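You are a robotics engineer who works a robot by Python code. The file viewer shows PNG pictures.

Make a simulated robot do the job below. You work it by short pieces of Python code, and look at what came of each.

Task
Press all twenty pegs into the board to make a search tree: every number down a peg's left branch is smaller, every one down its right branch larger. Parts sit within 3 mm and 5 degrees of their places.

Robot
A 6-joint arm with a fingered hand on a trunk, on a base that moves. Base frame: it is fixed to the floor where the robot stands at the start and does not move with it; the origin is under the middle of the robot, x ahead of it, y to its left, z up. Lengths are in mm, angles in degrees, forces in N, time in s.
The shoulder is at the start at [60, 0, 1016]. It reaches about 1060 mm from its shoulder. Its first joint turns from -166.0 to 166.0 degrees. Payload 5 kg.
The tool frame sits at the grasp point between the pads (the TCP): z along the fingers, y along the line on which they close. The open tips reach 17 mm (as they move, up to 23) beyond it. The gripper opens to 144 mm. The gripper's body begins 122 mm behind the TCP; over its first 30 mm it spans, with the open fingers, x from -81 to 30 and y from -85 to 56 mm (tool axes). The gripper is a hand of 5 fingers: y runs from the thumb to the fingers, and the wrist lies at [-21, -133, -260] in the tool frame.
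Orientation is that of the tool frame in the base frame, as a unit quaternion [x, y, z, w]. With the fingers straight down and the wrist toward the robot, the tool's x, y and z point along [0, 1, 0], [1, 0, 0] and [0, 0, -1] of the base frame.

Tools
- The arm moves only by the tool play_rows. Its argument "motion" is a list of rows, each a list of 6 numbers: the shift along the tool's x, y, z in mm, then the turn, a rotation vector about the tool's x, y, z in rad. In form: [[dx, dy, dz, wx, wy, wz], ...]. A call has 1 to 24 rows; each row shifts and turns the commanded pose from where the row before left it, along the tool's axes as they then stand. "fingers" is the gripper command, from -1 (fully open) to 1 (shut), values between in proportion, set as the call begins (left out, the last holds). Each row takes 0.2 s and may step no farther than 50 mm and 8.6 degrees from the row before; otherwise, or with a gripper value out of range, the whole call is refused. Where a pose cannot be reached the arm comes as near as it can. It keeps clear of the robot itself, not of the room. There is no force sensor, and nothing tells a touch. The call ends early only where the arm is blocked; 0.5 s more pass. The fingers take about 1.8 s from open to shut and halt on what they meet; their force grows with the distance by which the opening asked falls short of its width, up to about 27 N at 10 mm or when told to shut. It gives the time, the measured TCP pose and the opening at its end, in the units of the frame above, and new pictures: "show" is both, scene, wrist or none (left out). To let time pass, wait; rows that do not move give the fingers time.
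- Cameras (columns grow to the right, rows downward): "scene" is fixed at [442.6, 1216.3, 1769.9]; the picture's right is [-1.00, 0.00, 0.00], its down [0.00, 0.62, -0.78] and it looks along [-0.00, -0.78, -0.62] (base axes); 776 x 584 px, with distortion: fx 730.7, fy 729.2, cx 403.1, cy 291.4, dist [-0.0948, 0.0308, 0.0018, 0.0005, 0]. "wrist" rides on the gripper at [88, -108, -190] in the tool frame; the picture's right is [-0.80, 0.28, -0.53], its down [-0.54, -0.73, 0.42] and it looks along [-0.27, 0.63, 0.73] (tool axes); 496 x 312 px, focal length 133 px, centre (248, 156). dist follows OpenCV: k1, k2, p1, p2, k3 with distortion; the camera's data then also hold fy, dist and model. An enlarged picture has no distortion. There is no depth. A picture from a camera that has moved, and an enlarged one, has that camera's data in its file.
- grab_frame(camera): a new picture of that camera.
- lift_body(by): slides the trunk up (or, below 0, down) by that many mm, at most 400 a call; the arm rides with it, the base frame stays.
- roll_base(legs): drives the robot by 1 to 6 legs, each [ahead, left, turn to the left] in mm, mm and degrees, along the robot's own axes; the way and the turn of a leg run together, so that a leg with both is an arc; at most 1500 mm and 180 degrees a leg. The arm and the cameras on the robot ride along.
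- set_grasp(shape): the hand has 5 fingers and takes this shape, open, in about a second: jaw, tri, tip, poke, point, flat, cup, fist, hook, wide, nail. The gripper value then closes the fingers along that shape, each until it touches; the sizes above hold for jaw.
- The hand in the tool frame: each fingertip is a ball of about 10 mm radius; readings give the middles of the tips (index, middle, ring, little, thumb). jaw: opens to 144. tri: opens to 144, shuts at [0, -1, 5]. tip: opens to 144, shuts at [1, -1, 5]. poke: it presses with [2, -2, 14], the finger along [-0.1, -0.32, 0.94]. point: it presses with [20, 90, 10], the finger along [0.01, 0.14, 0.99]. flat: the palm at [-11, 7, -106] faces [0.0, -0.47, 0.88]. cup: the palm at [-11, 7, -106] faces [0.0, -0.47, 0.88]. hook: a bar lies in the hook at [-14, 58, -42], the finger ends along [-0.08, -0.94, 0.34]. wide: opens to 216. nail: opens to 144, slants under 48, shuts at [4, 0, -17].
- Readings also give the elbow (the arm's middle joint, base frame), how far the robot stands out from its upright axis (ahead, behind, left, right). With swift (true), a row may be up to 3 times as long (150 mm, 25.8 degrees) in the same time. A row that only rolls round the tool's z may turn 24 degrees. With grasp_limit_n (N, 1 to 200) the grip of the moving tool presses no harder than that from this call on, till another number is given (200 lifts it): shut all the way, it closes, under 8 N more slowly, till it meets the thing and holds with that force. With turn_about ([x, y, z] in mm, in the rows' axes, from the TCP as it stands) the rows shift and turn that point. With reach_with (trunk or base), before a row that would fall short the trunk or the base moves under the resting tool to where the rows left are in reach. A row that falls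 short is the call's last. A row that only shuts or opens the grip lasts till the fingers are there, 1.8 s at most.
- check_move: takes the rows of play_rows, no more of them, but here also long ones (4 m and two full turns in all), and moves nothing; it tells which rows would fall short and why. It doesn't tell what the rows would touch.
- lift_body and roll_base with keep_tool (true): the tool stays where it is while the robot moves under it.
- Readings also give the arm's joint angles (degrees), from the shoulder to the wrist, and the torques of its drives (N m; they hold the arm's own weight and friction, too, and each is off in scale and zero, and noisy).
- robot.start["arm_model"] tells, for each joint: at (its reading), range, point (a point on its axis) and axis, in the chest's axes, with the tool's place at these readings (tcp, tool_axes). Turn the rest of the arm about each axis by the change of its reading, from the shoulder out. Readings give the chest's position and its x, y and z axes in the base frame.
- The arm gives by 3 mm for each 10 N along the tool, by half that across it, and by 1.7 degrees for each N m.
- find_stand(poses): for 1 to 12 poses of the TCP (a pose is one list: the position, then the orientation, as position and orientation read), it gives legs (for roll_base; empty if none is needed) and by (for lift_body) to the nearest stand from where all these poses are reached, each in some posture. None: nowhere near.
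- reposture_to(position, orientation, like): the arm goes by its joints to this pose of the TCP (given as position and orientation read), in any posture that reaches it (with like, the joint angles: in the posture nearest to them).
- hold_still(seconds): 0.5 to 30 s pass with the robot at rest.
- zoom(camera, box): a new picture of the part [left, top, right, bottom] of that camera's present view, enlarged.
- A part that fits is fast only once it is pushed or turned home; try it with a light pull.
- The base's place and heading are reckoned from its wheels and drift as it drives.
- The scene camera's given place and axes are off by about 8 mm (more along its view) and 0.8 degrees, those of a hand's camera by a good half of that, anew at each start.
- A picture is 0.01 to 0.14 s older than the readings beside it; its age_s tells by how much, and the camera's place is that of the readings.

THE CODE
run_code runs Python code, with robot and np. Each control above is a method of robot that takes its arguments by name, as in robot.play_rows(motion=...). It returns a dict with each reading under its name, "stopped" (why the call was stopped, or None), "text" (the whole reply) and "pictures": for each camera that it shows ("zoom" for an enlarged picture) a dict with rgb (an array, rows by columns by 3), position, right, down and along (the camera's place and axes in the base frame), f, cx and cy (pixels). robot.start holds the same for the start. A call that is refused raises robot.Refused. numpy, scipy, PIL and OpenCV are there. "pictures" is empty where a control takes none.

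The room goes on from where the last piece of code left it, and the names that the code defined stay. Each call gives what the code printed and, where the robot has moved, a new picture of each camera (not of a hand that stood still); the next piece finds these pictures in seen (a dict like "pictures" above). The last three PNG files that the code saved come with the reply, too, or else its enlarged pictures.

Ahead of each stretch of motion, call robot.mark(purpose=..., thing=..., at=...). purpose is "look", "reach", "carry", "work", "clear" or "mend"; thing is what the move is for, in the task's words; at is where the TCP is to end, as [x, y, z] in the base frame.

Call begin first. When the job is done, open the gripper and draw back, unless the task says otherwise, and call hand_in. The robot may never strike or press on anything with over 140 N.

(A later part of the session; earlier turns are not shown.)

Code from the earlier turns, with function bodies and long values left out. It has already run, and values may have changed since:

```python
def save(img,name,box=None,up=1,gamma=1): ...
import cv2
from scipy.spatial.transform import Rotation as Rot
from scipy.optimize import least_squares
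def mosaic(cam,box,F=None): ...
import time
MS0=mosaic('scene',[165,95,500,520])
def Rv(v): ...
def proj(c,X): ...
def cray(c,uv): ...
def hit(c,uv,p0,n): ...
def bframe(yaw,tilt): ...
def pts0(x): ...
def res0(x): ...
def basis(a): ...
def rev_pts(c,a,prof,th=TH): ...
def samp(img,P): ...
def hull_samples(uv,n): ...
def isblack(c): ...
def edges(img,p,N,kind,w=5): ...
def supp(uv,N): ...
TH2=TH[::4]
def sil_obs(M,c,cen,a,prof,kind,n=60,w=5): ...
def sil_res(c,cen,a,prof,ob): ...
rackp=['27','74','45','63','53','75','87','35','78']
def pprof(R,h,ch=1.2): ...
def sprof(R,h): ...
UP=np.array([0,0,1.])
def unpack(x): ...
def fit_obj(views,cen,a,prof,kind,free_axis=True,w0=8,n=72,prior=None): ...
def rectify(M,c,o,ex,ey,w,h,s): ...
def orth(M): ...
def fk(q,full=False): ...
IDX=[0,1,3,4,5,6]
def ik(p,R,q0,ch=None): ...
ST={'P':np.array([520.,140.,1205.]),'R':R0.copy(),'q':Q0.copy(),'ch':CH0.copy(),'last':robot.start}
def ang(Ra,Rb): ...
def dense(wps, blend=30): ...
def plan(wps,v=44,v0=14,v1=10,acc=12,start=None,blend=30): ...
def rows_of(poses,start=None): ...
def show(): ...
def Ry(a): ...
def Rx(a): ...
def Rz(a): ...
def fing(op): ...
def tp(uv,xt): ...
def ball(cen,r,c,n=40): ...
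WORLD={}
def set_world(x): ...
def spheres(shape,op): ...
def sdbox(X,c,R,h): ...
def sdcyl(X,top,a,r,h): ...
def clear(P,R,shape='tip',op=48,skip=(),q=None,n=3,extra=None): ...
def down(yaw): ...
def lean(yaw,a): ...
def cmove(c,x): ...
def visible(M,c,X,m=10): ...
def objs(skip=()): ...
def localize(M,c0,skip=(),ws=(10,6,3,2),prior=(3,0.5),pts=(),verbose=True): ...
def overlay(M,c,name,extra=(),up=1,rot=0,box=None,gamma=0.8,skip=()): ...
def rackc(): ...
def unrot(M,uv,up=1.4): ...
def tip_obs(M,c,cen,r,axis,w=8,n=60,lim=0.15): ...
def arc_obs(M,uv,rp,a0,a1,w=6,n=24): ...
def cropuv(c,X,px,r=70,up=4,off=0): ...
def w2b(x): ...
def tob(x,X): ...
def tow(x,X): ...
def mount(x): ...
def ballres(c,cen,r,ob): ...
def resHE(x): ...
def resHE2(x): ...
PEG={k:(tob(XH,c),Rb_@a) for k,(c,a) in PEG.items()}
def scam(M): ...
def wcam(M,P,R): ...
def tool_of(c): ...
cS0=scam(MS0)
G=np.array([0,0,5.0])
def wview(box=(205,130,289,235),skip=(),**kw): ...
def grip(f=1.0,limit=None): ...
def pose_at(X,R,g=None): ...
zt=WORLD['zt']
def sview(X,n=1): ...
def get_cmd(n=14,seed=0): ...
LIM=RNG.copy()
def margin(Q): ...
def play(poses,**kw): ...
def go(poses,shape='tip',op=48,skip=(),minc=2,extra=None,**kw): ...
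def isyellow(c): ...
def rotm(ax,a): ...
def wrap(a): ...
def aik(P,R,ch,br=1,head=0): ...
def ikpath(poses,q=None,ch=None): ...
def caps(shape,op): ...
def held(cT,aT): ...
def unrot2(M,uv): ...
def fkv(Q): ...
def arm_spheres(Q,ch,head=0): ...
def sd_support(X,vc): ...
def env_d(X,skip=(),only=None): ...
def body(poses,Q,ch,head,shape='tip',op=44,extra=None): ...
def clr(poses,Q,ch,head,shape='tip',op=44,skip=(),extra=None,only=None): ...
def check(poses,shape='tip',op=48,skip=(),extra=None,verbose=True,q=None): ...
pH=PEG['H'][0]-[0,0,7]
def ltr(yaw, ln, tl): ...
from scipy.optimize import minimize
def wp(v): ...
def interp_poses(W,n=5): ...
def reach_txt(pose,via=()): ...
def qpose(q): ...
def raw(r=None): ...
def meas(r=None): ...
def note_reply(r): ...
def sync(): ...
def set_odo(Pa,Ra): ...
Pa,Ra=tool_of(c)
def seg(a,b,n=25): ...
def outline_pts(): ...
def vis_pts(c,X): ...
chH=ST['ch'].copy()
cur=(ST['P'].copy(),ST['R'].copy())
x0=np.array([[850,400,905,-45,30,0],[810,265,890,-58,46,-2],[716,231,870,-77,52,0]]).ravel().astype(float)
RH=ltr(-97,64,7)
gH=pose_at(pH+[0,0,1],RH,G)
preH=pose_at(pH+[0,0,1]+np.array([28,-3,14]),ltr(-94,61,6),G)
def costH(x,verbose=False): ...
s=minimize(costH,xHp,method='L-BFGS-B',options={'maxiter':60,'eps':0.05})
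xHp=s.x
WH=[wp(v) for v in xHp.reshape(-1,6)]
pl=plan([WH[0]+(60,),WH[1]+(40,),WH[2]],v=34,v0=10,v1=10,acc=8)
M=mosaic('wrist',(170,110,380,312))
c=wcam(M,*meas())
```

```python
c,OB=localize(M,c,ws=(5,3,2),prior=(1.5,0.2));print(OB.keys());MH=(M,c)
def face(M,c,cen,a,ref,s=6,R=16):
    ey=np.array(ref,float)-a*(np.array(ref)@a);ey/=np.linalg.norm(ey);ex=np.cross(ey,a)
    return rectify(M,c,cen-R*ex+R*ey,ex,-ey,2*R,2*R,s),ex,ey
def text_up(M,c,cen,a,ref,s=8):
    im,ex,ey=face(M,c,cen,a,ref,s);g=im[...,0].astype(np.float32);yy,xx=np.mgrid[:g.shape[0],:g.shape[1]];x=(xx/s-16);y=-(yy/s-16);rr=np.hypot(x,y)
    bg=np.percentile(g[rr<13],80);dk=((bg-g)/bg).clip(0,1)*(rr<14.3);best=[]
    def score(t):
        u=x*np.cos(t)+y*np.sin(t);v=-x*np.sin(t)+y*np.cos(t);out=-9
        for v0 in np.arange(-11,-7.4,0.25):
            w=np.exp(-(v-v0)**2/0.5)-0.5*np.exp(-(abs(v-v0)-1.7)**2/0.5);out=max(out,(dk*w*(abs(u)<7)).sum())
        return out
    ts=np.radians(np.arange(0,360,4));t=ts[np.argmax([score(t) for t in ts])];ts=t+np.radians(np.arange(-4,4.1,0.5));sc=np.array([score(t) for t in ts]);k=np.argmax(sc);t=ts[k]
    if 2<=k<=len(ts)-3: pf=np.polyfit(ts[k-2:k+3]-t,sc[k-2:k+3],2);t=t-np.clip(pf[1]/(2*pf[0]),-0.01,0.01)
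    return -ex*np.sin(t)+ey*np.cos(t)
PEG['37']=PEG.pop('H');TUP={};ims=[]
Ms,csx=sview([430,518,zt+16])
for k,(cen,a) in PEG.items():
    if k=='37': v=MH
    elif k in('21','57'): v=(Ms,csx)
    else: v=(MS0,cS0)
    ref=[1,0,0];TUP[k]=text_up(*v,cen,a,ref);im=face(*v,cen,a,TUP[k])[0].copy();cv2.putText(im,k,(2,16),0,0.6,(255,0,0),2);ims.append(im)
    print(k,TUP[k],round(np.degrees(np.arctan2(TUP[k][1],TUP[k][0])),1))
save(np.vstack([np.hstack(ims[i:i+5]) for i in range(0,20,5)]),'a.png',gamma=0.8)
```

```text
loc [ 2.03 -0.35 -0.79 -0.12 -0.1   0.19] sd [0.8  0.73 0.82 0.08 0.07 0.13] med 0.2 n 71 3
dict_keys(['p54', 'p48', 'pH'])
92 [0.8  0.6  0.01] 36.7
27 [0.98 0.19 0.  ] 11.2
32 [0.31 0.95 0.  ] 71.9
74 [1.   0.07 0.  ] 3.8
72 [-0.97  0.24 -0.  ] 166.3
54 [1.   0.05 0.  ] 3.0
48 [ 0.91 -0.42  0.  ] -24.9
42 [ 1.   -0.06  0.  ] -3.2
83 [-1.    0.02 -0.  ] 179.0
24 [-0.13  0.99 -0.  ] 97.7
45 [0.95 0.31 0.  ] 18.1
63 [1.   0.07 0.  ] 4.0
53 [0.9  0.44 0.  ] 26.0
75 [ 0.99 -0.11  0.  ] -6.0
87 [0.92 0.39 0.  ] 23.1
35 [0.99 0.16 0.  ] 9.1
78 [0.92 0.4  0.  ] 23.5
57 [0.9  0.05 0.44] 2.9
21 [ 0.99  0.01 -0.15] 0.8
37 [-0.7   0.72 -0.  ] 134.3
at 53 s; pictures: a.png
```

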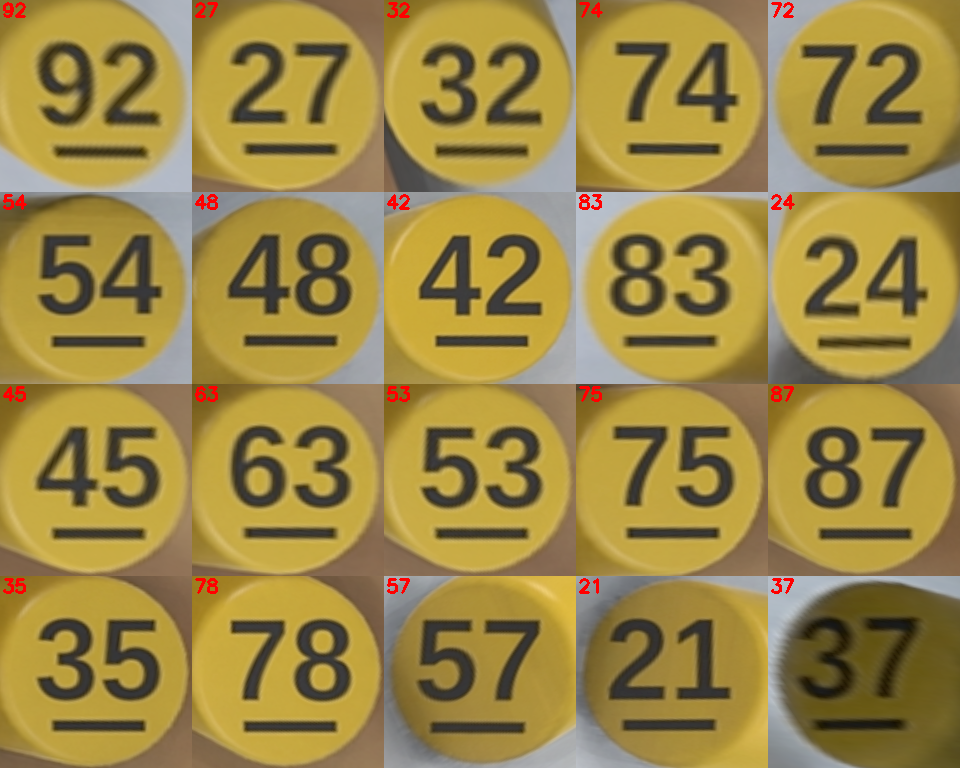

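```python
order=['LLL','LL','LLRL','LLR','L','LR','LRRL','LRR','LRRR','0','RLL','RLLR','RL','RLR','RLRR','R','RR','RRRL','RRR','RRRR']
DEST=dict(zip(sorted(PEG,key=int),order));print(DEST)
robot.mark(purpose='reach',thing='peg 37',at=preH[0].tolist())
pl=plan([preH],v=28,v0=10,v1=6,acc=7);go(pl,op=50,minc=12);show()
M=mosaic('wrist',(195,125,280,290));c,OB=localize(M,wcam(M,*meas()),ws=(8,5,3,2),prior=(1.5,0.2));print(OB.keys());Pa,Ra=tool_of(c);print(Pa-ST['P'],np.degrees(Rot.from_matrix(Ra@ST['R'].T).as_rotvec()))
tips=np.array(ST['last']['fingertips']);overlay(M,c,'b.png',extra=[vis_pts(c,outline_pts()),ball(Pa+Ra@tips[0],9.3,c),ball(Pa+Ra@tips[4],10.4,c)],rot=1,up=1.7,gamma=0.65)
```

```text
{'21': 'LLL', '24': 'LL', '27': 'LLRL', '32': 'LLR', '35': 'L', '37': 'LR', '42': 'LRRL', '45': 'LRR', '48': 'LRRR', '53': '0', '54': 'RLL', '57': 'RLLR', '63': 'RL', '72': 'RLR', '74': 'RLRR', '75': 'R', '78': 'RR', '83': 'RRRL', '87': 'RRR', '92': 'RRRR'}
10 rows dq 4.5 qmin [ 67.  26.  45. -89.  59. -20.] qmax [ 71.  45.  63. -63.  90. -16.] [(19.9, 'table', 'itip', 9), (20.7, 'p37', 'itip', 9), (23.9, 'board', 'l2', 9), (35.0, 'suppL', 'flange', 7), (38.8, 'wall', 'wr', 2)]
t 55.3 cmd [646.38 249.7  835.93] meas-cmd [-0.91  0.27 -0.73] rot [ 0.11 -0.02  0.17] open 50.2 q [71.3, 45.1, 0.0, 45.1, -89.1, 90.4, -20.5] ch [581.0, 994.3, 736.0]
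 tips [[-0.2, 35.0, 6.5], [-11.9, -4.5, -66.7], [-35.3, -10.3, -79.0], [-51.6, -12.1, -87.4], [0.3, -37.0, 4.1]]
loc [ 0.59 -0.25  0.38 -0.14 -0.11 -0.09] sd [0.31 0.35 0.38 0.06 0.05 0.06] med 0.23 n 91 5
dict_keys(['p32', 'p72', 'p54', 'p48', 'p37'])
[-1.29  0.27 -0.46] [0.23 0.01 0.02]
at 55 s; pictures: scene, wrist, b.png
```

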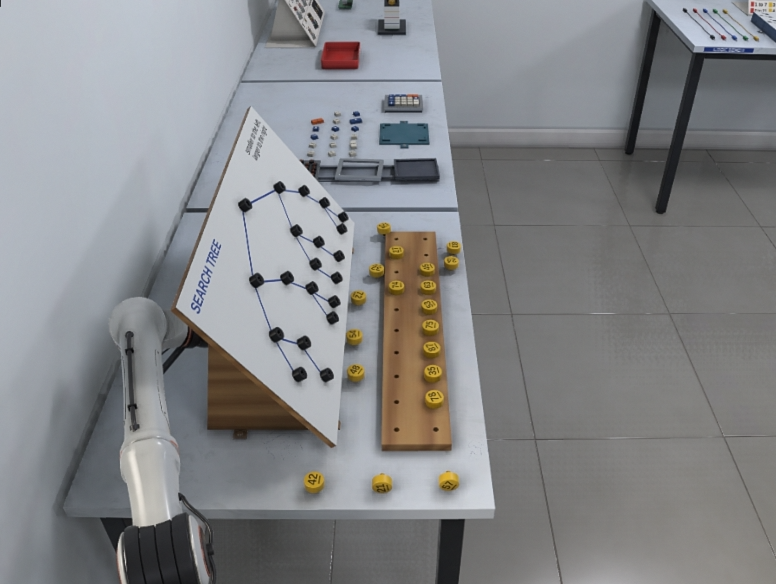

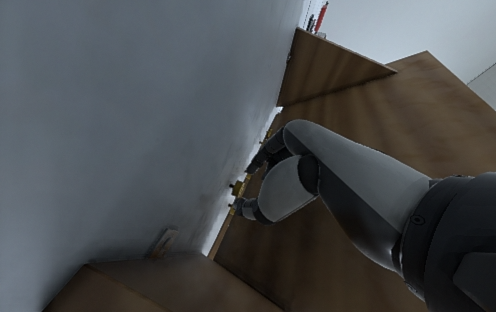

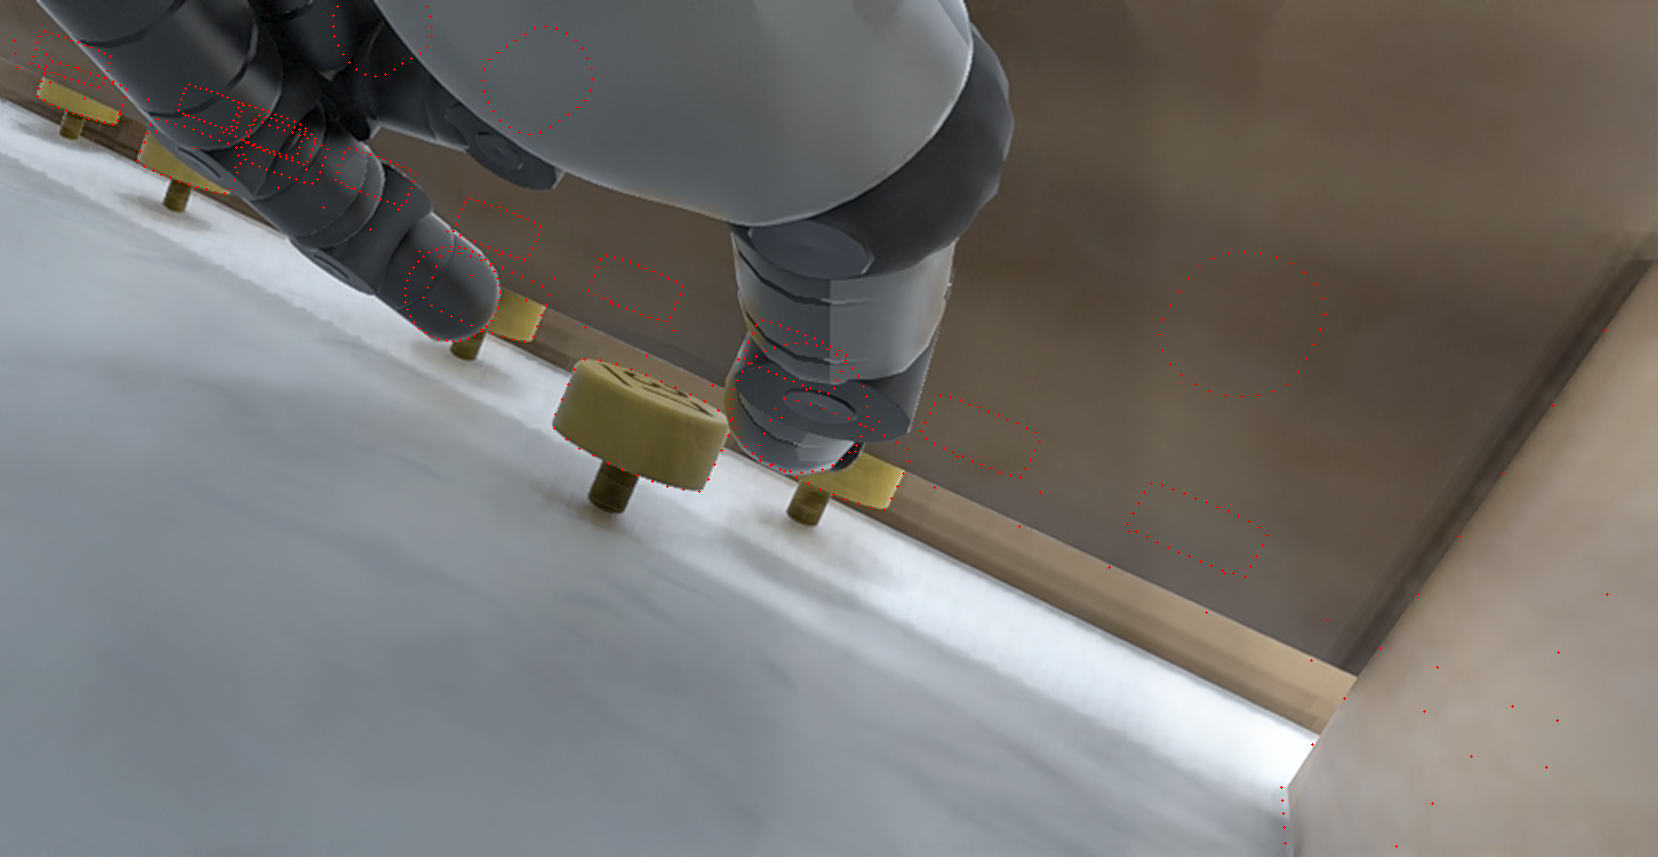

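```python
RH=ltr(-97,63.5,5);gH=pose_at(PEG['37'][0]-[0,0,6.7]-(Pa-ST['P']),RH,G)
robot.mark(purpose='reach',thing='peg 37',at=gH[0].tolist())
go(plan([gH],v=12,v0=7,v1=3,acc=4),op=50,minc=3);show()
M=mosaic('wrist',(195,125,280,290));c,OB=localize(M,wcam(M,*meas()),ws=(8,5,3,2),prior=(1.5,0.2));print(OB.keys());Pa,Ra=tool_of(c);print(Pa-ST['P'],np.degrees(Rot.from_matrix(Ra@ST['R'].T).as_rotvec()),'peg mid in tool',(PEG['37'][0]-[0,0,6.7]-Pa)@Ra)
tips=np.array(ST['last']['fingertips']);overlay(M,c,'b.png',extra=[vis_pts(c,outline_pts()),ball(Pa+Ra@tips[0],9.3,c),ball(Pa+Ra@tips[4],10.4,c)],rot=1,up=1.7,gamma=0.65)
```

```text
5 rows dq 1.3 qmin [ 71.  45.  46. -93.  90. -19.] qmax [ 73.  45.  49. -90.  90. -16.] [(6.3, 'table', 'itip', 4), (9.4, 'p37', 'ttip', 4), (12.0, 'board', 'l2', 4), (24.3, 'suppL', 'wrist', 4), (38.4, 'sLR', 'l3', 4)]
t 56.7 cmd [619.74 252.25 821.5 ] meas-cmd [ 0.63 -0.29 -0.3 ] rot [ 0.16 -0.2   0.32] open 50.2 q [72.6, 45.0, 0.0, 48.9, -92.4, 89.9, -16.2] ch [581.0, 994.3, 736.0]
 tips [[-0.2, 35.0, 6.5], [-11.9, -4.5, -66.7], [-35.3, -10.3, -79.0], [-51.6, -12.1, -87.4], [0.3, -37.0, 4.1]]
loc [-1.25 -7.82 -7.28 -1.68  0.12 -0.99] sd [1.17 0.89 1.08 0.16 0.21 0.28] med 0.31 n 59 2
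dict_keys(['p72', 'p37'])
[8.57 3.58 0.78] [ 0.8   1.03 -1.05] peg mid in tool [-3.19  4.89 13.72]
at 57 s; pictures: scene, wrist, b.png
```

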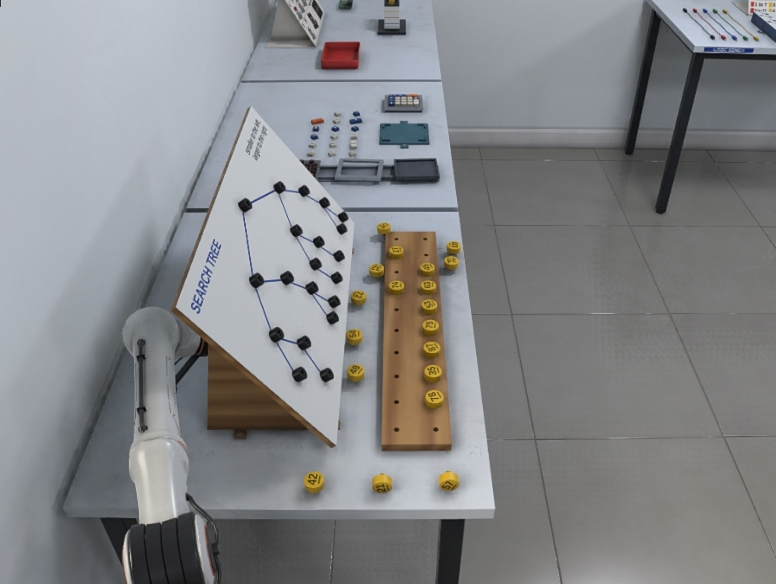

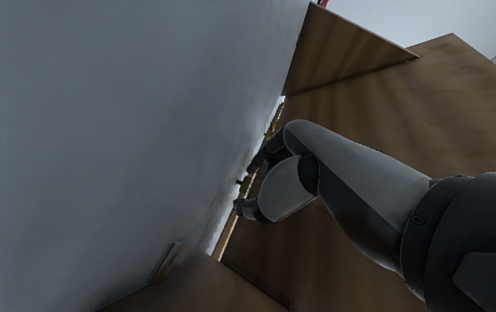

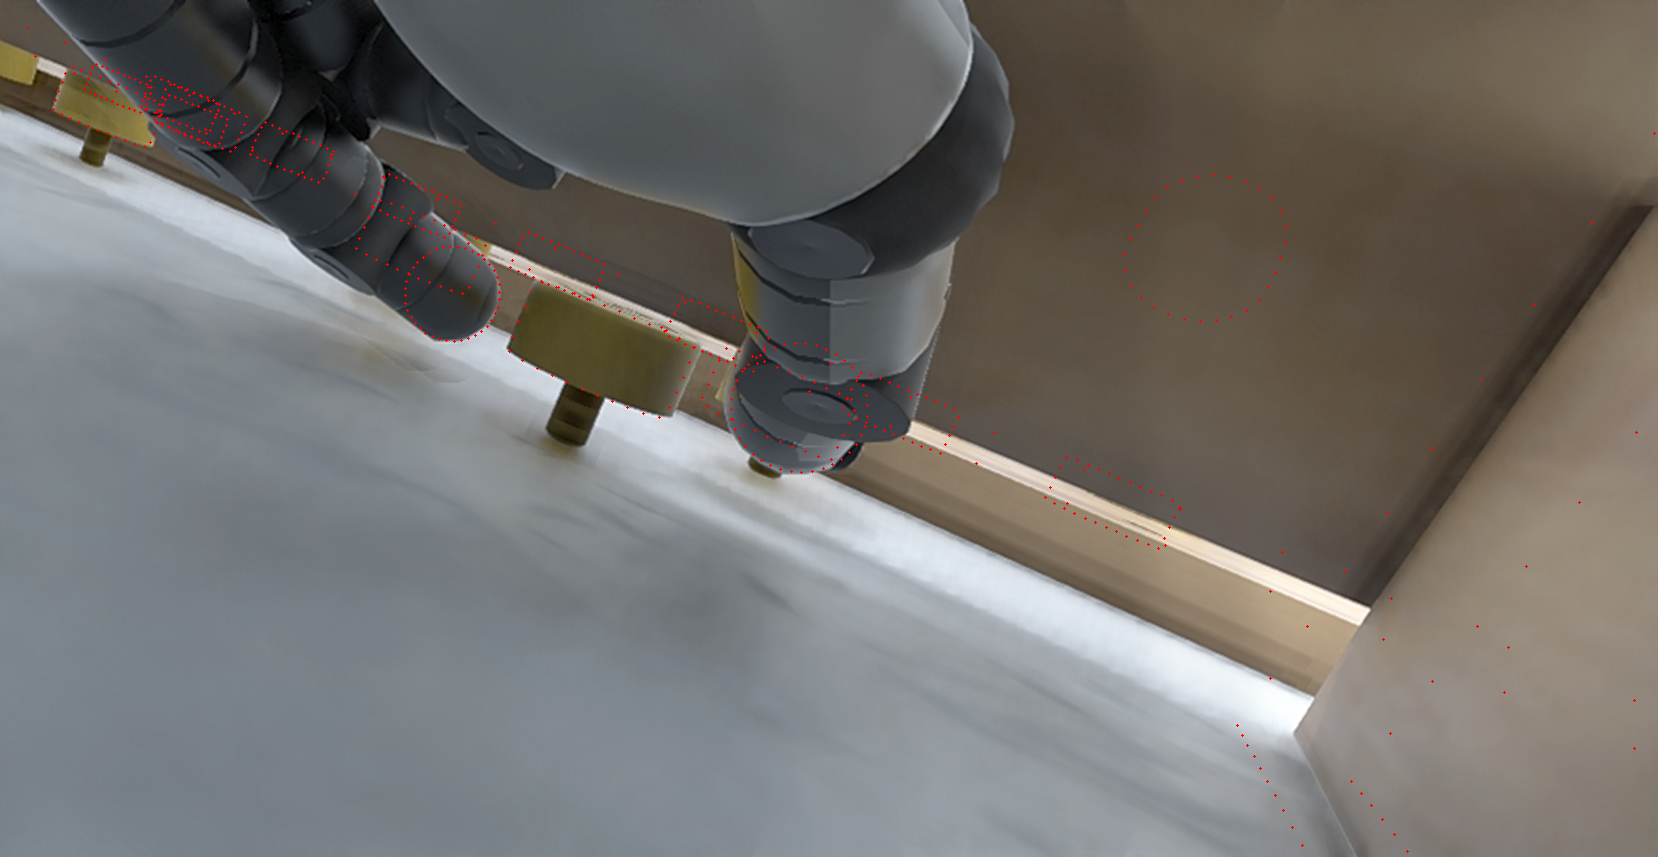

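```python
def rob(r): return np.sign(r)*np.sqrt(np.log1p(r*r))
def localize(M,c0,skip=(),ws=(6,3,2),prior=(1.0,0.2),pts=(),verbose=True,pivot=None):
    O={k:v for k,v in objs(skip).items() if visible(M,c0,v[0])};x=np.zeros(6);P0,R0_=tool_of(c0)
    def cam(x): return wcam(M,P0+x[:3],Rv(np.radians(x[3:]))@R0_)
    for w in ws:
        c=cam(x);OB={k:sil_obs(M,c,*v,n=40,w=w) for k,v in O.items()};OB={k:v for k,v in OB.items() if len(v[0])>=6}
        PT={k:rev_pts(*O[k][:3],TH2) for k in OB}
        def f(x):
            c=cam(x);return np.concatenate([0.5*rob(((e*N).sum(1)-supp(proj(c,PT[k]),N))/(0.5 if w<4 else 1.5)) for k,(e,N) in OB.items()]+[(proj(c,X)-uv)/0.5 for X,uv in pts]+[x[:3]/prior[0],x[3:]/prior[1]])
        s=least_squares(f,x);x=s.x
    sd=np.sqrt(np.diag(np.linalg.inv(s.jac.T@s.jac)));med=np.median(abs(s.fun[:-6])) if len(s.fun)>6 else 9
    if verbose: print('loc',x,'sd',sd,'med',round(med,2),'n',len(s.fun),list(OB))
    return cam(x),OB
c,OB=localize(M,wcam(M,*meas()),ws=(4,3,2),prior=(0.7,0.1));Pa,Ra=tool_of(c);print('peg mid in tool',(PEG['37'][0]-[0,0,6.7]-Pa)@Ra)
overlay(M,c,'b.png',extra=[vis_pts(c,outline_pts()),ball(Pa+Ra@tips[0],9.3,c),ball(Pa+Ra@tips[4],10.4,c)],rot=1,up=1.7,gamma=0.65)
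```

```text
loc [-0.6   0.9  -0.04 -0.03  0.01 -0.07] sd [0.61 0.31 0.12 0.05 0.09 0.09] med 0.18 n 45 ['p72', 'p37']
peg mid in tool [-0.52  0.48  6.16]
at 57 s; pictures: b.png
```

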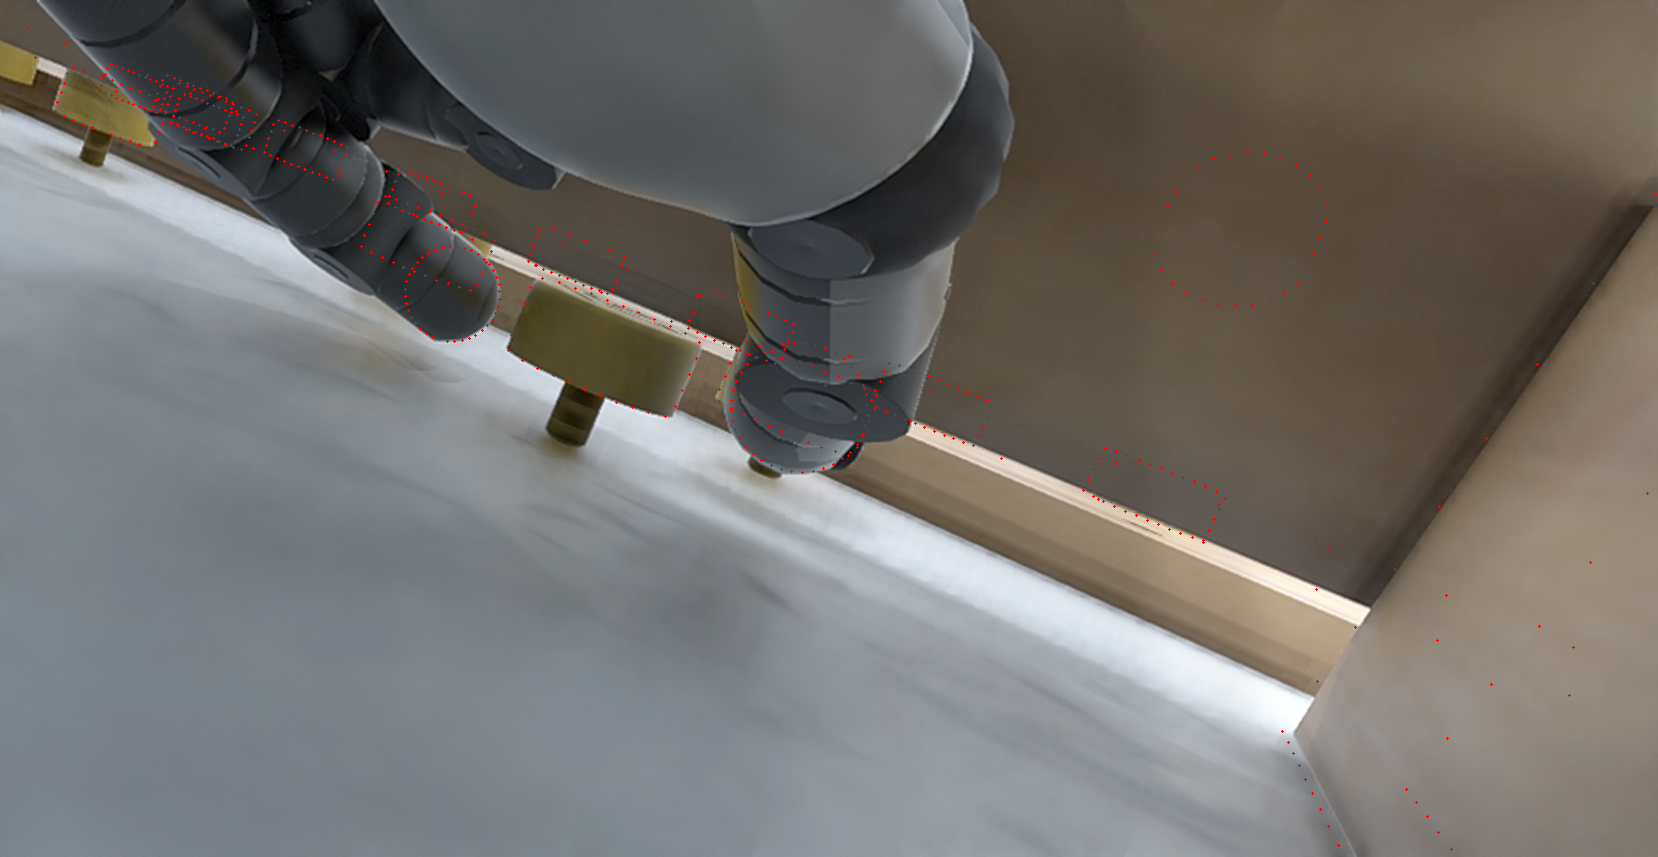

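```python
def grip(f=1.0,limit=None,n=1):
    kw={'grasp_limit_n':limit} if limit else {}
    r=robot.play_rows(motion=[[0,0,0,0,0,0]]*n,fingers=f,**kw);note_reply(r);return r
grip(1.0,15,6);show()
M=mosaic('wrist',(205,155,289,208));save(np.rot90(M['rgb']).copy(),'b.png',up=2,gamma=0.65)
```

```text
t 59.1 cmd [619.74 252.25 821.5 ] meas-cmd [ 0.83 -0.29 -0.4 ] rot [ 0.16 -0.2   0.32] open 28.2 q [72.6, 45.0, 0.0, 48.9, -92.5, 89.9, -16.3] ch [581.0, 994.3, 736.0]
 tips [[0.9, 20.9, 4.4], [-12.2, -3.8, -81.1], [-35.6, -7.9, -92.0], [-52.4, -7.3, -99.3], [0.0, -25.2, 4.3]]
at 59 s; pictures: scene, wrist, b.png
```

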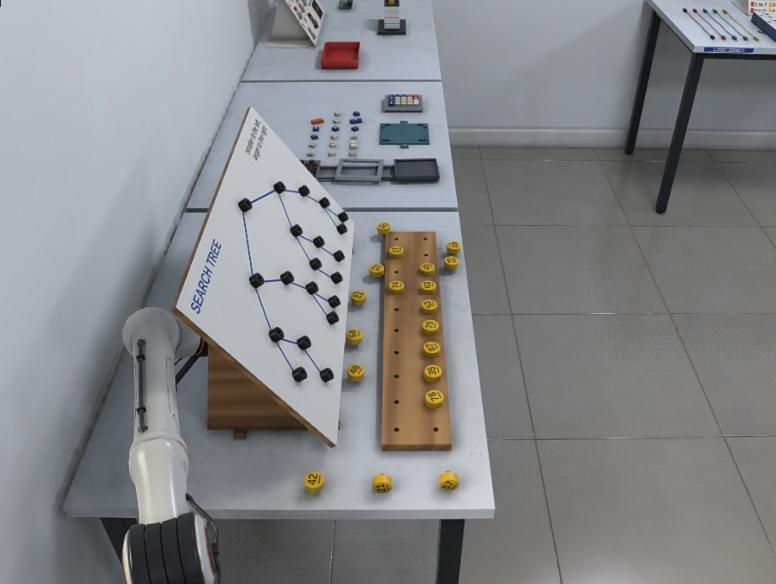

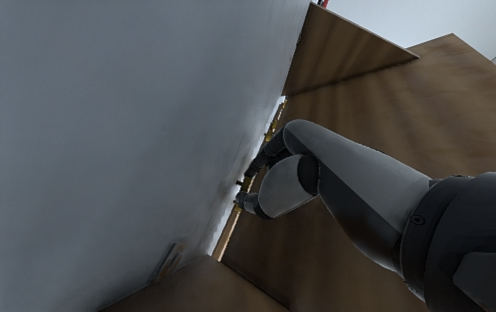

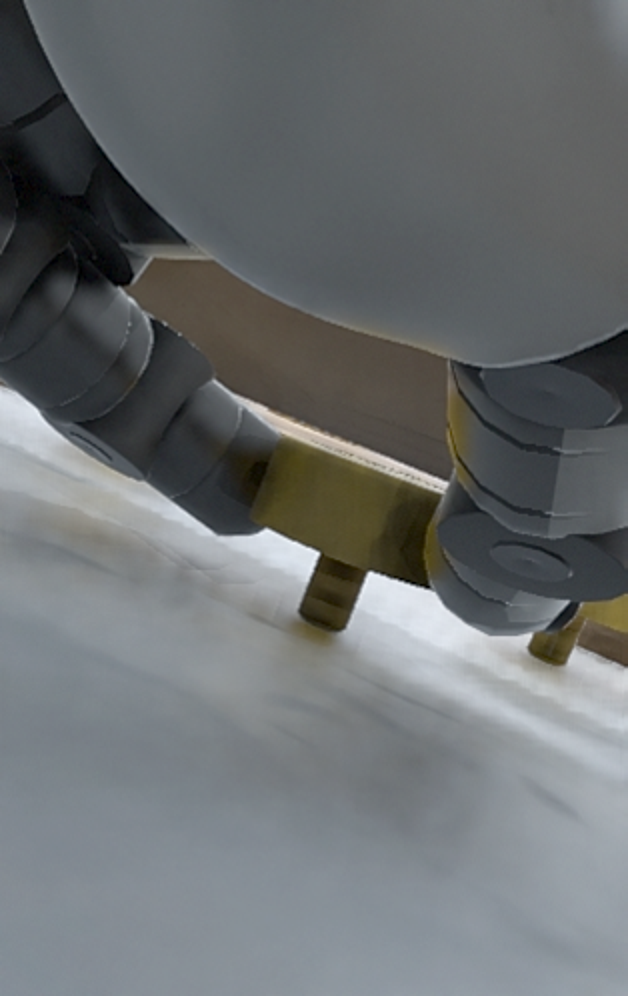

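```python
Bm=WORLD['B'];NB=Bm[:,2];UB=Bm[:,1]
def frame(a,u):
    u=np.array(u)-a*(np.array(u)@a);u/=np.linalg.norm(u);return np.stack([np.cross(u,a),u,a],1)
def seat(k): return WORLD['sock'][DEST[k]]+14*NB
def to_board(k,P,R,cen=None,a=None,u=None):
    cen=PEG[k][0] if cen is None else cen;a=PEG[k][1] if a is None else a;u=TUP[k] if u is None else u
    Mx=frame(NB,UB)@frame(a,u).T;return seat(k)+Mx@(P-cen),Mx@R
def with_pegs(D,fn):
    global PEG
    old=PEG;PEG=D
    try: return fn()
    finally: PEG=old
ALLB={k:(seat(k),NB) for k in DEST}
def hand_clear(ps,pegs,skip,op):
    def f():
        X,rad,N=body(ps,None,None,0,op=op);D=env_d(X.reshape(-1,3),skip);tipm=np.array([n in('itip','ttip') for n in N])
        out=[];names=[]
        for k,v in D.items():
            if k in skip: continue
            v=v.reshape(X.shape[:2])-rad
            if k in('rack','table'): v=v+np.where(tipm,12,0)
            out.append(v.min(1));names.append(k)
        out=np.array(out);return out.min(0),[names[i] for i in out.argmin(0)]
    return with_pegs(pegs,f)
def pick_pose(k,psi,lam):
    cen,a=PEG[k]
    if k in('21','57'):
        R=lean(np.degrees(np.arctan2(a[1],a[0]))-90+psi,lam);return pose_at(cen-6.5*a,R,G)
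    R=Rot.align_vectors([a],[UP])[0].as_matrix()@lean(psi,lam);dep=3.2 if k in rackp else (4.0 if k=='92' else 5.5)
    return pose_at(cen-dep*a,R,G)
CAND={}
for k in DEST:
    if k=='37': continue
    opts=[(0,l) for l in(50,55,60,63)] if k in('21','57') else [(p,l) for p in range(-180,180,10) for l in(-15,0,15,30)]
    pk=[pick_pose(k,*o) for o in opts];pb=[to_board(k,*p) for p in pk]
    c1,n1=hand_clear(pk,{j:v for j,v in PEG.items() if j!='37'},('p'+k,),42);c2_,n2=hand_clear(pb,ALLB,('p'+k,'s'+DEST[k]),38)
    CAND[k]=[dict(o=o,pk=pk[i],pb=pb[i],c1=c1[i],c2=c2_[i],n1=n1[i],n2=n2[i]) for i,o in enumerate(opts)]
    good=[(c['o']) for c in CAND[k] if min(c['c1'],c['c2'])>3]
    print(k,DEST[k],len(good),'lam0:',[o[0] for o in good if o[1]==0],'| best',max([(round(min(c['c1'],c['c2']),1),c['o'],c['n1'],c['n2']) for c in CAND[k]]))
Pa37,Ra37=Pa.copy(),Ra.copy();pb37=to_board('37',Pa,Ra);print(with_pegs({},lambda:clr([pb37],None,None,0,op=38,skip=('sLR',))[:4]))
```

```text
21 LLL 3 lam0: [] | best (np.float64(9.4), (0, 60), 'table', 'p24')
24 LL 69 lam0: [-180, -170, -70, -60, -50, -40, -30, -20, -10, 0, 60, 110, 120, 130, 140, 150, 160, 170] | best (np.float64(11.3), (120, -15), 'p83', 'p32')
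27 LLRL 122 lam0: [-180, -170, -160, -150, -140, -130, -120, -110, -100, -90, -80, -70, -60, -50, -40, -30, -20, -10, 0, 10, 20, 30, 40, 50, 60, 70, 80, 90, 100, 110, 120, 130, 140, 150, 160, 170] | best (np.float64(13.2), (20, -15), 'rack', 'p32')
32 LLR 66 lam0: [-150, -120, -110, -100, -90, -80, -70, -60, -50, -40, -30, 20, 30, 40, 50, 60, 90, 100, 110, 120, 130, 140, 150, 160, 170] | best (np.float64(12.3), (-90, 0), 'rack', 'board')
35 L 108 lam0: [-180, -170, -160, -150, -140, -130, -120, -110, -70, -60, -50, -40, -30, -20, -10, 0, 10, 20, 30, 40, 50, 60, 70, 110, 120, 130, 140, 150, 160, 170] | best (np.float64(13.2), (170, -15), 'rack', 'board')
42 LRRL 24 lam0: [-150, -140, 40, 50] | best (np.float64(12.5), (-150, -15), 'table', 'board')
45 LRR 110 lam0: [-180, -170, -160, -150, -140, -130, -120, -110, -70, -60, -50, -40, -30, -20, -10, 0, 10, 20, 30, 40, 50, 60, 70, 110, 120, 130, 140, 150, 160, 170] | best (np.float64(13.2), (150, -15), 'rack', 'p42')
48 LRRR 4 lam0: [] | best (np.float64(5.3), (110, 30), 'board', 'p42')
53 0 109 lam0: [-180, -170, -160, -150, -140, -130, -120, -110, -70, -60, -50, -40, -30, -20, -10, 0, 10, 20, 30, 40, 50, 60, 70, 110, 120, 130, 140, 150, 160, 170] | best (np.float64(13.2), (170, -15), 'rack', 'board')
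54 RLL 4 lam0: [] | best (np.float64(7.9), (90, 30), 'board', 'p45')
57 RLLR 1 lam0: [] | best (np.float64(3.2), (0, 63), 'table', 'p54')
63 RL 102 lam0: [-180, -170, -160, -150, -140, -130, -120, -110, -70, -60, -50, -40, -30, -20, -10, 0, 10, 20, 30, 40, 50, 60, 70, 110, 120, 130, 140, 150, 160, 170] | best (np.float64(12.6), (140, -15), 'rack', 'p54')
72 RLR 8 lam0: [-90] | best (np.float64(9.4), (-90, -15), 'board', 'p54')
74 RLRR 114 lam0: [-180, -170, -160, -150, -140, -130, -120, -110, -100, -90, -80, -70, -60, -50, -40, -30, -20, -10, 0, 10, 20, 30, 40, 50, 60, 70, 80, 90, 100, 110, 120, 130, 140, 150, 160, 170] | best (np.float64(12.9), (-30, 0), 'rack', 'board')
75 R 109 lam0: [-180, -170, -160, -150, -140, -130, -120, -110, -70, -60, -50, -40, -30, -20, -10, 0, 10, 20, 30, 40, 50, 60, 70, 110, 120, 130, 140, 150, 160, 170] | best (np.float64(13.2), (170, -15), 'rack', 'board')
78 RR 117 lam0: [-180, -170, -160, -150, -140, -130, -120, -110, -70, -60, -50, -40, -30, -20, -10, 0, 10, 20, 30, 40, 50, 60, 70, 110, 120, 130, 140, 150, 160, 170] | best (np.float64(13.2), (170, -15), 'rack', 'board')
83 RRRL 73 lam0: [-180, -170, -160, -150, -140, -130, -50, -40, -30, -20, -10, 0, 10, 20, 30, 40, 50, 130, 140, 150, 160, 170] | best (np.float64(11.4), (-150, -15), 'rack', 'board')
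87 RRR 105 lam0: [-180, -170, -160, -150, -140, -130, -120, -110, -70, -60, -50, -40, -30, -20, -10, 0, 10, 20, 30, 40, 50, 60, 70, 110, 120, 130, 140, 150, 160, 170] | best (np.float64(13.2), (150, -15), 'rack', 'board')
92 RRRR 60 lam0: [-180, -170, -160, -150, -140, -130, -120, -110, -100, -90, -10, 0, 10, 20, 30, 40, 50, 60, 70, 80, 170] | best (np.float64(14.0), (30, -15), 'sRRRR', 'p87')
[(8.6, 'board', 'itip', 0), (9.4, 'sRLRR', 'cam', 0), (21.7, 'sLRRL', 'iprox', 0), (24.0, 'sLRR', 'iprox', 0)]
at 59 s; pictures: none, as the robot has not moved
```

```python
TILT=frame(NB,UB)@frame(UP,[1,0,0]).T;TV=Rot.from_matrix(TILT).as_rotvec()
def yaw_of(Ra,Rb):
    D=Rb@Ra.T;return np.degrees(np.arctan2(D[1,0]-D[0,1],D[0,0]+D[1,1]))
def mid_R(Ra,ta,Rb,tb,t,turn=0):
    A=Rv(TV*ta).T@Ra;Bq=Rv(TV*tb).T@Rb;y=yaw_of(A,Bq)+360*turn;rest=Rot.from_matrix(A.T@Rz(-y)@Bq).as_rotvec()
    return Rv(TV*(ta+(tb-ta)*t))@Rz(y*t)@A@Rv(rest*t)
def coarse(c,turn=0):
    (P1,R1),(P2,R2)=c['pk'],c['pb'];a=P1+[-10,0,50];b=P2+45*NB
    return [(P1,R1)]+[(a+(b-a)*t+np.array([-25,0,25])*np.sin(np.pi*t),mid_R(R1,0,R2,1,t,turn)) for t in np.linspace(0,1,9)]+[(P2,R2)]
special=('48','54','57','21','72');ALL=[]
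for k,L in CAND.items():
    c3,n3=hand_clear([c['pb'] for c in L],{},('s'+DEST[k],),38)
    for c,v in zip(L,c3):
        c['c3']=v
        if c['c1']>3 and (v if k in special else c['c2'])>3:
            y=yaw_of(c['pk'][1],TILT.T@c['pb'][1])
            for turn in ([0] if abs(y)<140 else [0,-int(np.sign(y))]): ALL.append((k,c,turn,coarse(c,turn)))
c37=dict(o=(0,0),pk=pb37,pb=pb37);ALL.append(('37',c37,0,[(pb37[0]+NB*s,pb37[1]) for s in np.linspace(60,0,11)]))
PA=np.array([[p[0] for p in a[3]] for a in ALL]);RA=np.array([[p[1] for p in a[3]] for a in ALL]);KA=np.array([a[0] for a in ALL]);print(PA.shape)
LAM=np.array([0 if a[0] in('21','57','37') else a[1]['o'][1] for a in ALL])
def stand_cost(ch,head=0,br=1):
    Q=aik(PA.reshape(-1,3),RA.reshape(-1,3,3),ch,br,head).reshape(len(PA),-1,7);Q=np.degrees(np.unwrap(np.radians(Q),axis=1))
    mg=np.minimum(Q-LIM[:,0],LIM[:,1]-Q);ok=(mg[...,[0,4,5,6]].min((1,2))>10)&(Q[...,1].min(1)>-17)&(Q[...,3].min(1)>25)&(Q[...,3].max(1)<141)
    s6=abs(Q[...,5]);ok&=(s6.min(1)>10)
    cost=np.abs(np.diff(Q[...,4:],axis=1)).max(2).sum(1)/30+np.maximum(0,28-s6[:,[0,-1]].min(1))/3+abs(LAM)/8+np.maximum(0,40-mg[...,[4,6]].min((1,2)))/10
    return np.where(ok,cost,99),Q
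res=[];t=time.time()
for xb in(-20,-100,-180):
  for yb in(-150,0,120,250,400):
    for z in(600,737,880,1020,1160):
        cst,Q=stand_cost(np.array([xb,yb,z]));per={k:cst[KA==k].min() for k in DEST}
        res.append((round(sum(min(v,25) for v in per.values()),1),xb,yb,z,[k for k,v in per.items() if v>50]))
res.sort(key=lambda t:t[0]);print(time.time()-t)
for r in res[:15]:print(r)
```

```text
(1399, 11, 3)
3.459751605987549
(np.float64(119.3), -20, 400, 1020, ['21', '57'])
(np.float64(124.8), -20, 400, 1160, ['21', '57'])
(np.float64(147.0), -100, 400, 1160, ['21', '42', '57'])
(np.float64(154.9), -20, 250, 1160, ['21', '42', '57'])
(np.float64(155.3), -20, 400, 880, ['21', '42', '54', '57'])
(np.float64(158.6), -100, 250, 880, ['21', '48', '54', '57'])
(np.float64(167.6), -180, 250, 737, ['21', '42', '54', '57'])
(np.float64(168.7), -20, 120, 880, ['21', '48', '54', '57'])
(np.float64(173.1), -100, 400, 880, ['21', '42', '48', '54', '57'])
(np.float64(173.7), -100, 400, 1020, ['21', '42', '48', '54', '57'])
(np.float64(174.0), -100, 0, 880, ['21', '42', '54', '57'])
(np.float64(175.3), -100, 120, 1020, ['21', '48', '54', '57'])
(np.float64(179.1), -180, 250, 880, ['21', '48', '54', '57', '72'])
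(np.float64(180.2), -20, 250, 1020, ['21', '42', '48', '54', '57'])
(np.float64(180.9), -180, 120, 737, ['21', '24', '42', '48', '57'])
at 59 s; pictures: none, as the robot has not moved
```

```python
ch=np.array([-20,400,1020.]);cst,Q=stand_cost(ch)
for k in('21','57'):
    for i in np.where(KA==k)[0][[0,-1]]: print(k,ALL[i][1]['o'],round(ALL[i][1]['c1'],1),round(ALL[i][1]['c3'],1));print(Q[i][:,IDX].round().astype(int).T)
res=[]
for xb in(-20,-60,-100,-150):
  for yb in(250,320,400,480,560):
    for z in(880,950,1020,1090,1160):
        cst,Q=stand_cost(np.array([xb,yb,z]));per={k:cst[KA==k].min() for k in DEST}
        res.append((round(sum(min(v,25) for v in per.values()),1),xb,yb,z,[k for k,v in per.items() if v>50]))
res.sort(key=lambda t:t[0])
for r in res[:15]:print(r)
```

```text
21 (0, 50) 12.4 11.1
[[ -45  -46  -42  -37  -28  -14    4   20   29   34   30]
 [  24   16    4   -7  -18  -25  -22   -8   10   27   34]
 [ 125  126  134  142  150  157  160  158  150  137  131]
 [ -94  -92  -93  -96 -105 -137 -203 -237 -259 -278 -274]
 [  75   78   69   57   42   27   36   66   94  116  115]
 [  60   52   64   77   94  132  190  199  192  184  184]]
21 (0, 63) 8.5 11.7
[[ -48  -49  -47  -43  -37  -27  -13    6   21   29   26]
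 [  33   25   14    2   -9  -18  -23  -16    0   18   25]
 [ 119  121  129  137  145  153  159  161  156  146  140]
 [-100  -99  -98 -100 -105 -117 -153 -204 -236 -260 -257]
 [  89   92   83   74   62   48   37   51   80  105  106]
 [  52   45   57   70   84  104  143  182  188  182  180]]
57 (0, 50) 12.2 8.4
[[ -56  -58  -49  -28   15   46   58   61   61   60   58]
 [  16    7  -12  -35  -42  -21    1   19   36   54   60]
 [ 137  138  153  165  168  159  143  124  101   72   65]
 [ -89  -87  -93  -98 -236 -276 -293 -307 -320 -333 -329]
 [  80   85   70   44   11   54   77   94  110  130  126]
 [  65   56   66   70  205  203  195  193  192  192  195]]
57 (0, 63) 8.3 11.7
[[ -60  -61  -55  -41   -8   35   54   61   62   62   59]
 [  27   18    1  -21  -40  -30   -7   12   29   45   50]
 [ 131  133  148  162  171  167  153  134  113   87   82]
 [ -93  -92  -98 -107 -127 -247 -276 -294 -308 -321 -317]
 [  92   96   84   67   29   40   69   86  100  116  113]
 [  58   50   63   72   92  186  183  182  184  186  188]]
(np.float64(114.2), -20, 480, 950, ['21', '57'])
(np.float64(115.4), -20, 480, 1020, ['21', '57'])
(np.float64(117.9), -20, 480, 880, ['21', '57'])
(np.float64(118.1), -20, 400, 1090, ['21', '57'])
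(np.float64(118.5), -60, 480, 950, ['21', '57'])
(np.float64(119.3), -20, 400, 1020, ['21', '57'])
(np.float64(119.4), -60, 480, 1020, ['21', '57'])
(np.float64(121.6), -60, 400, 1090, ['21', '57'])
(np.float64(124.6), -20, 320, 1090, ['21', '57'])
(np.float64(124.8), -20, 400, 1160, ['21', '57'])
(np.float64(128.2), -60, 400, 1160, ['21', '57'])
(np.float64(132.5), -60, 320, 1160, ['21', '57'])
(np.float64(132.9), -20, 320, 1160, ['21', '57'])
(np.float64(134.6), -20, 480, 1090, ['21', '57', '83'])
(np.float64(134.7), -20, 400, 950, ['21', '54', '57'])
at 59 s; pictures: none, as the robot has not moved
```

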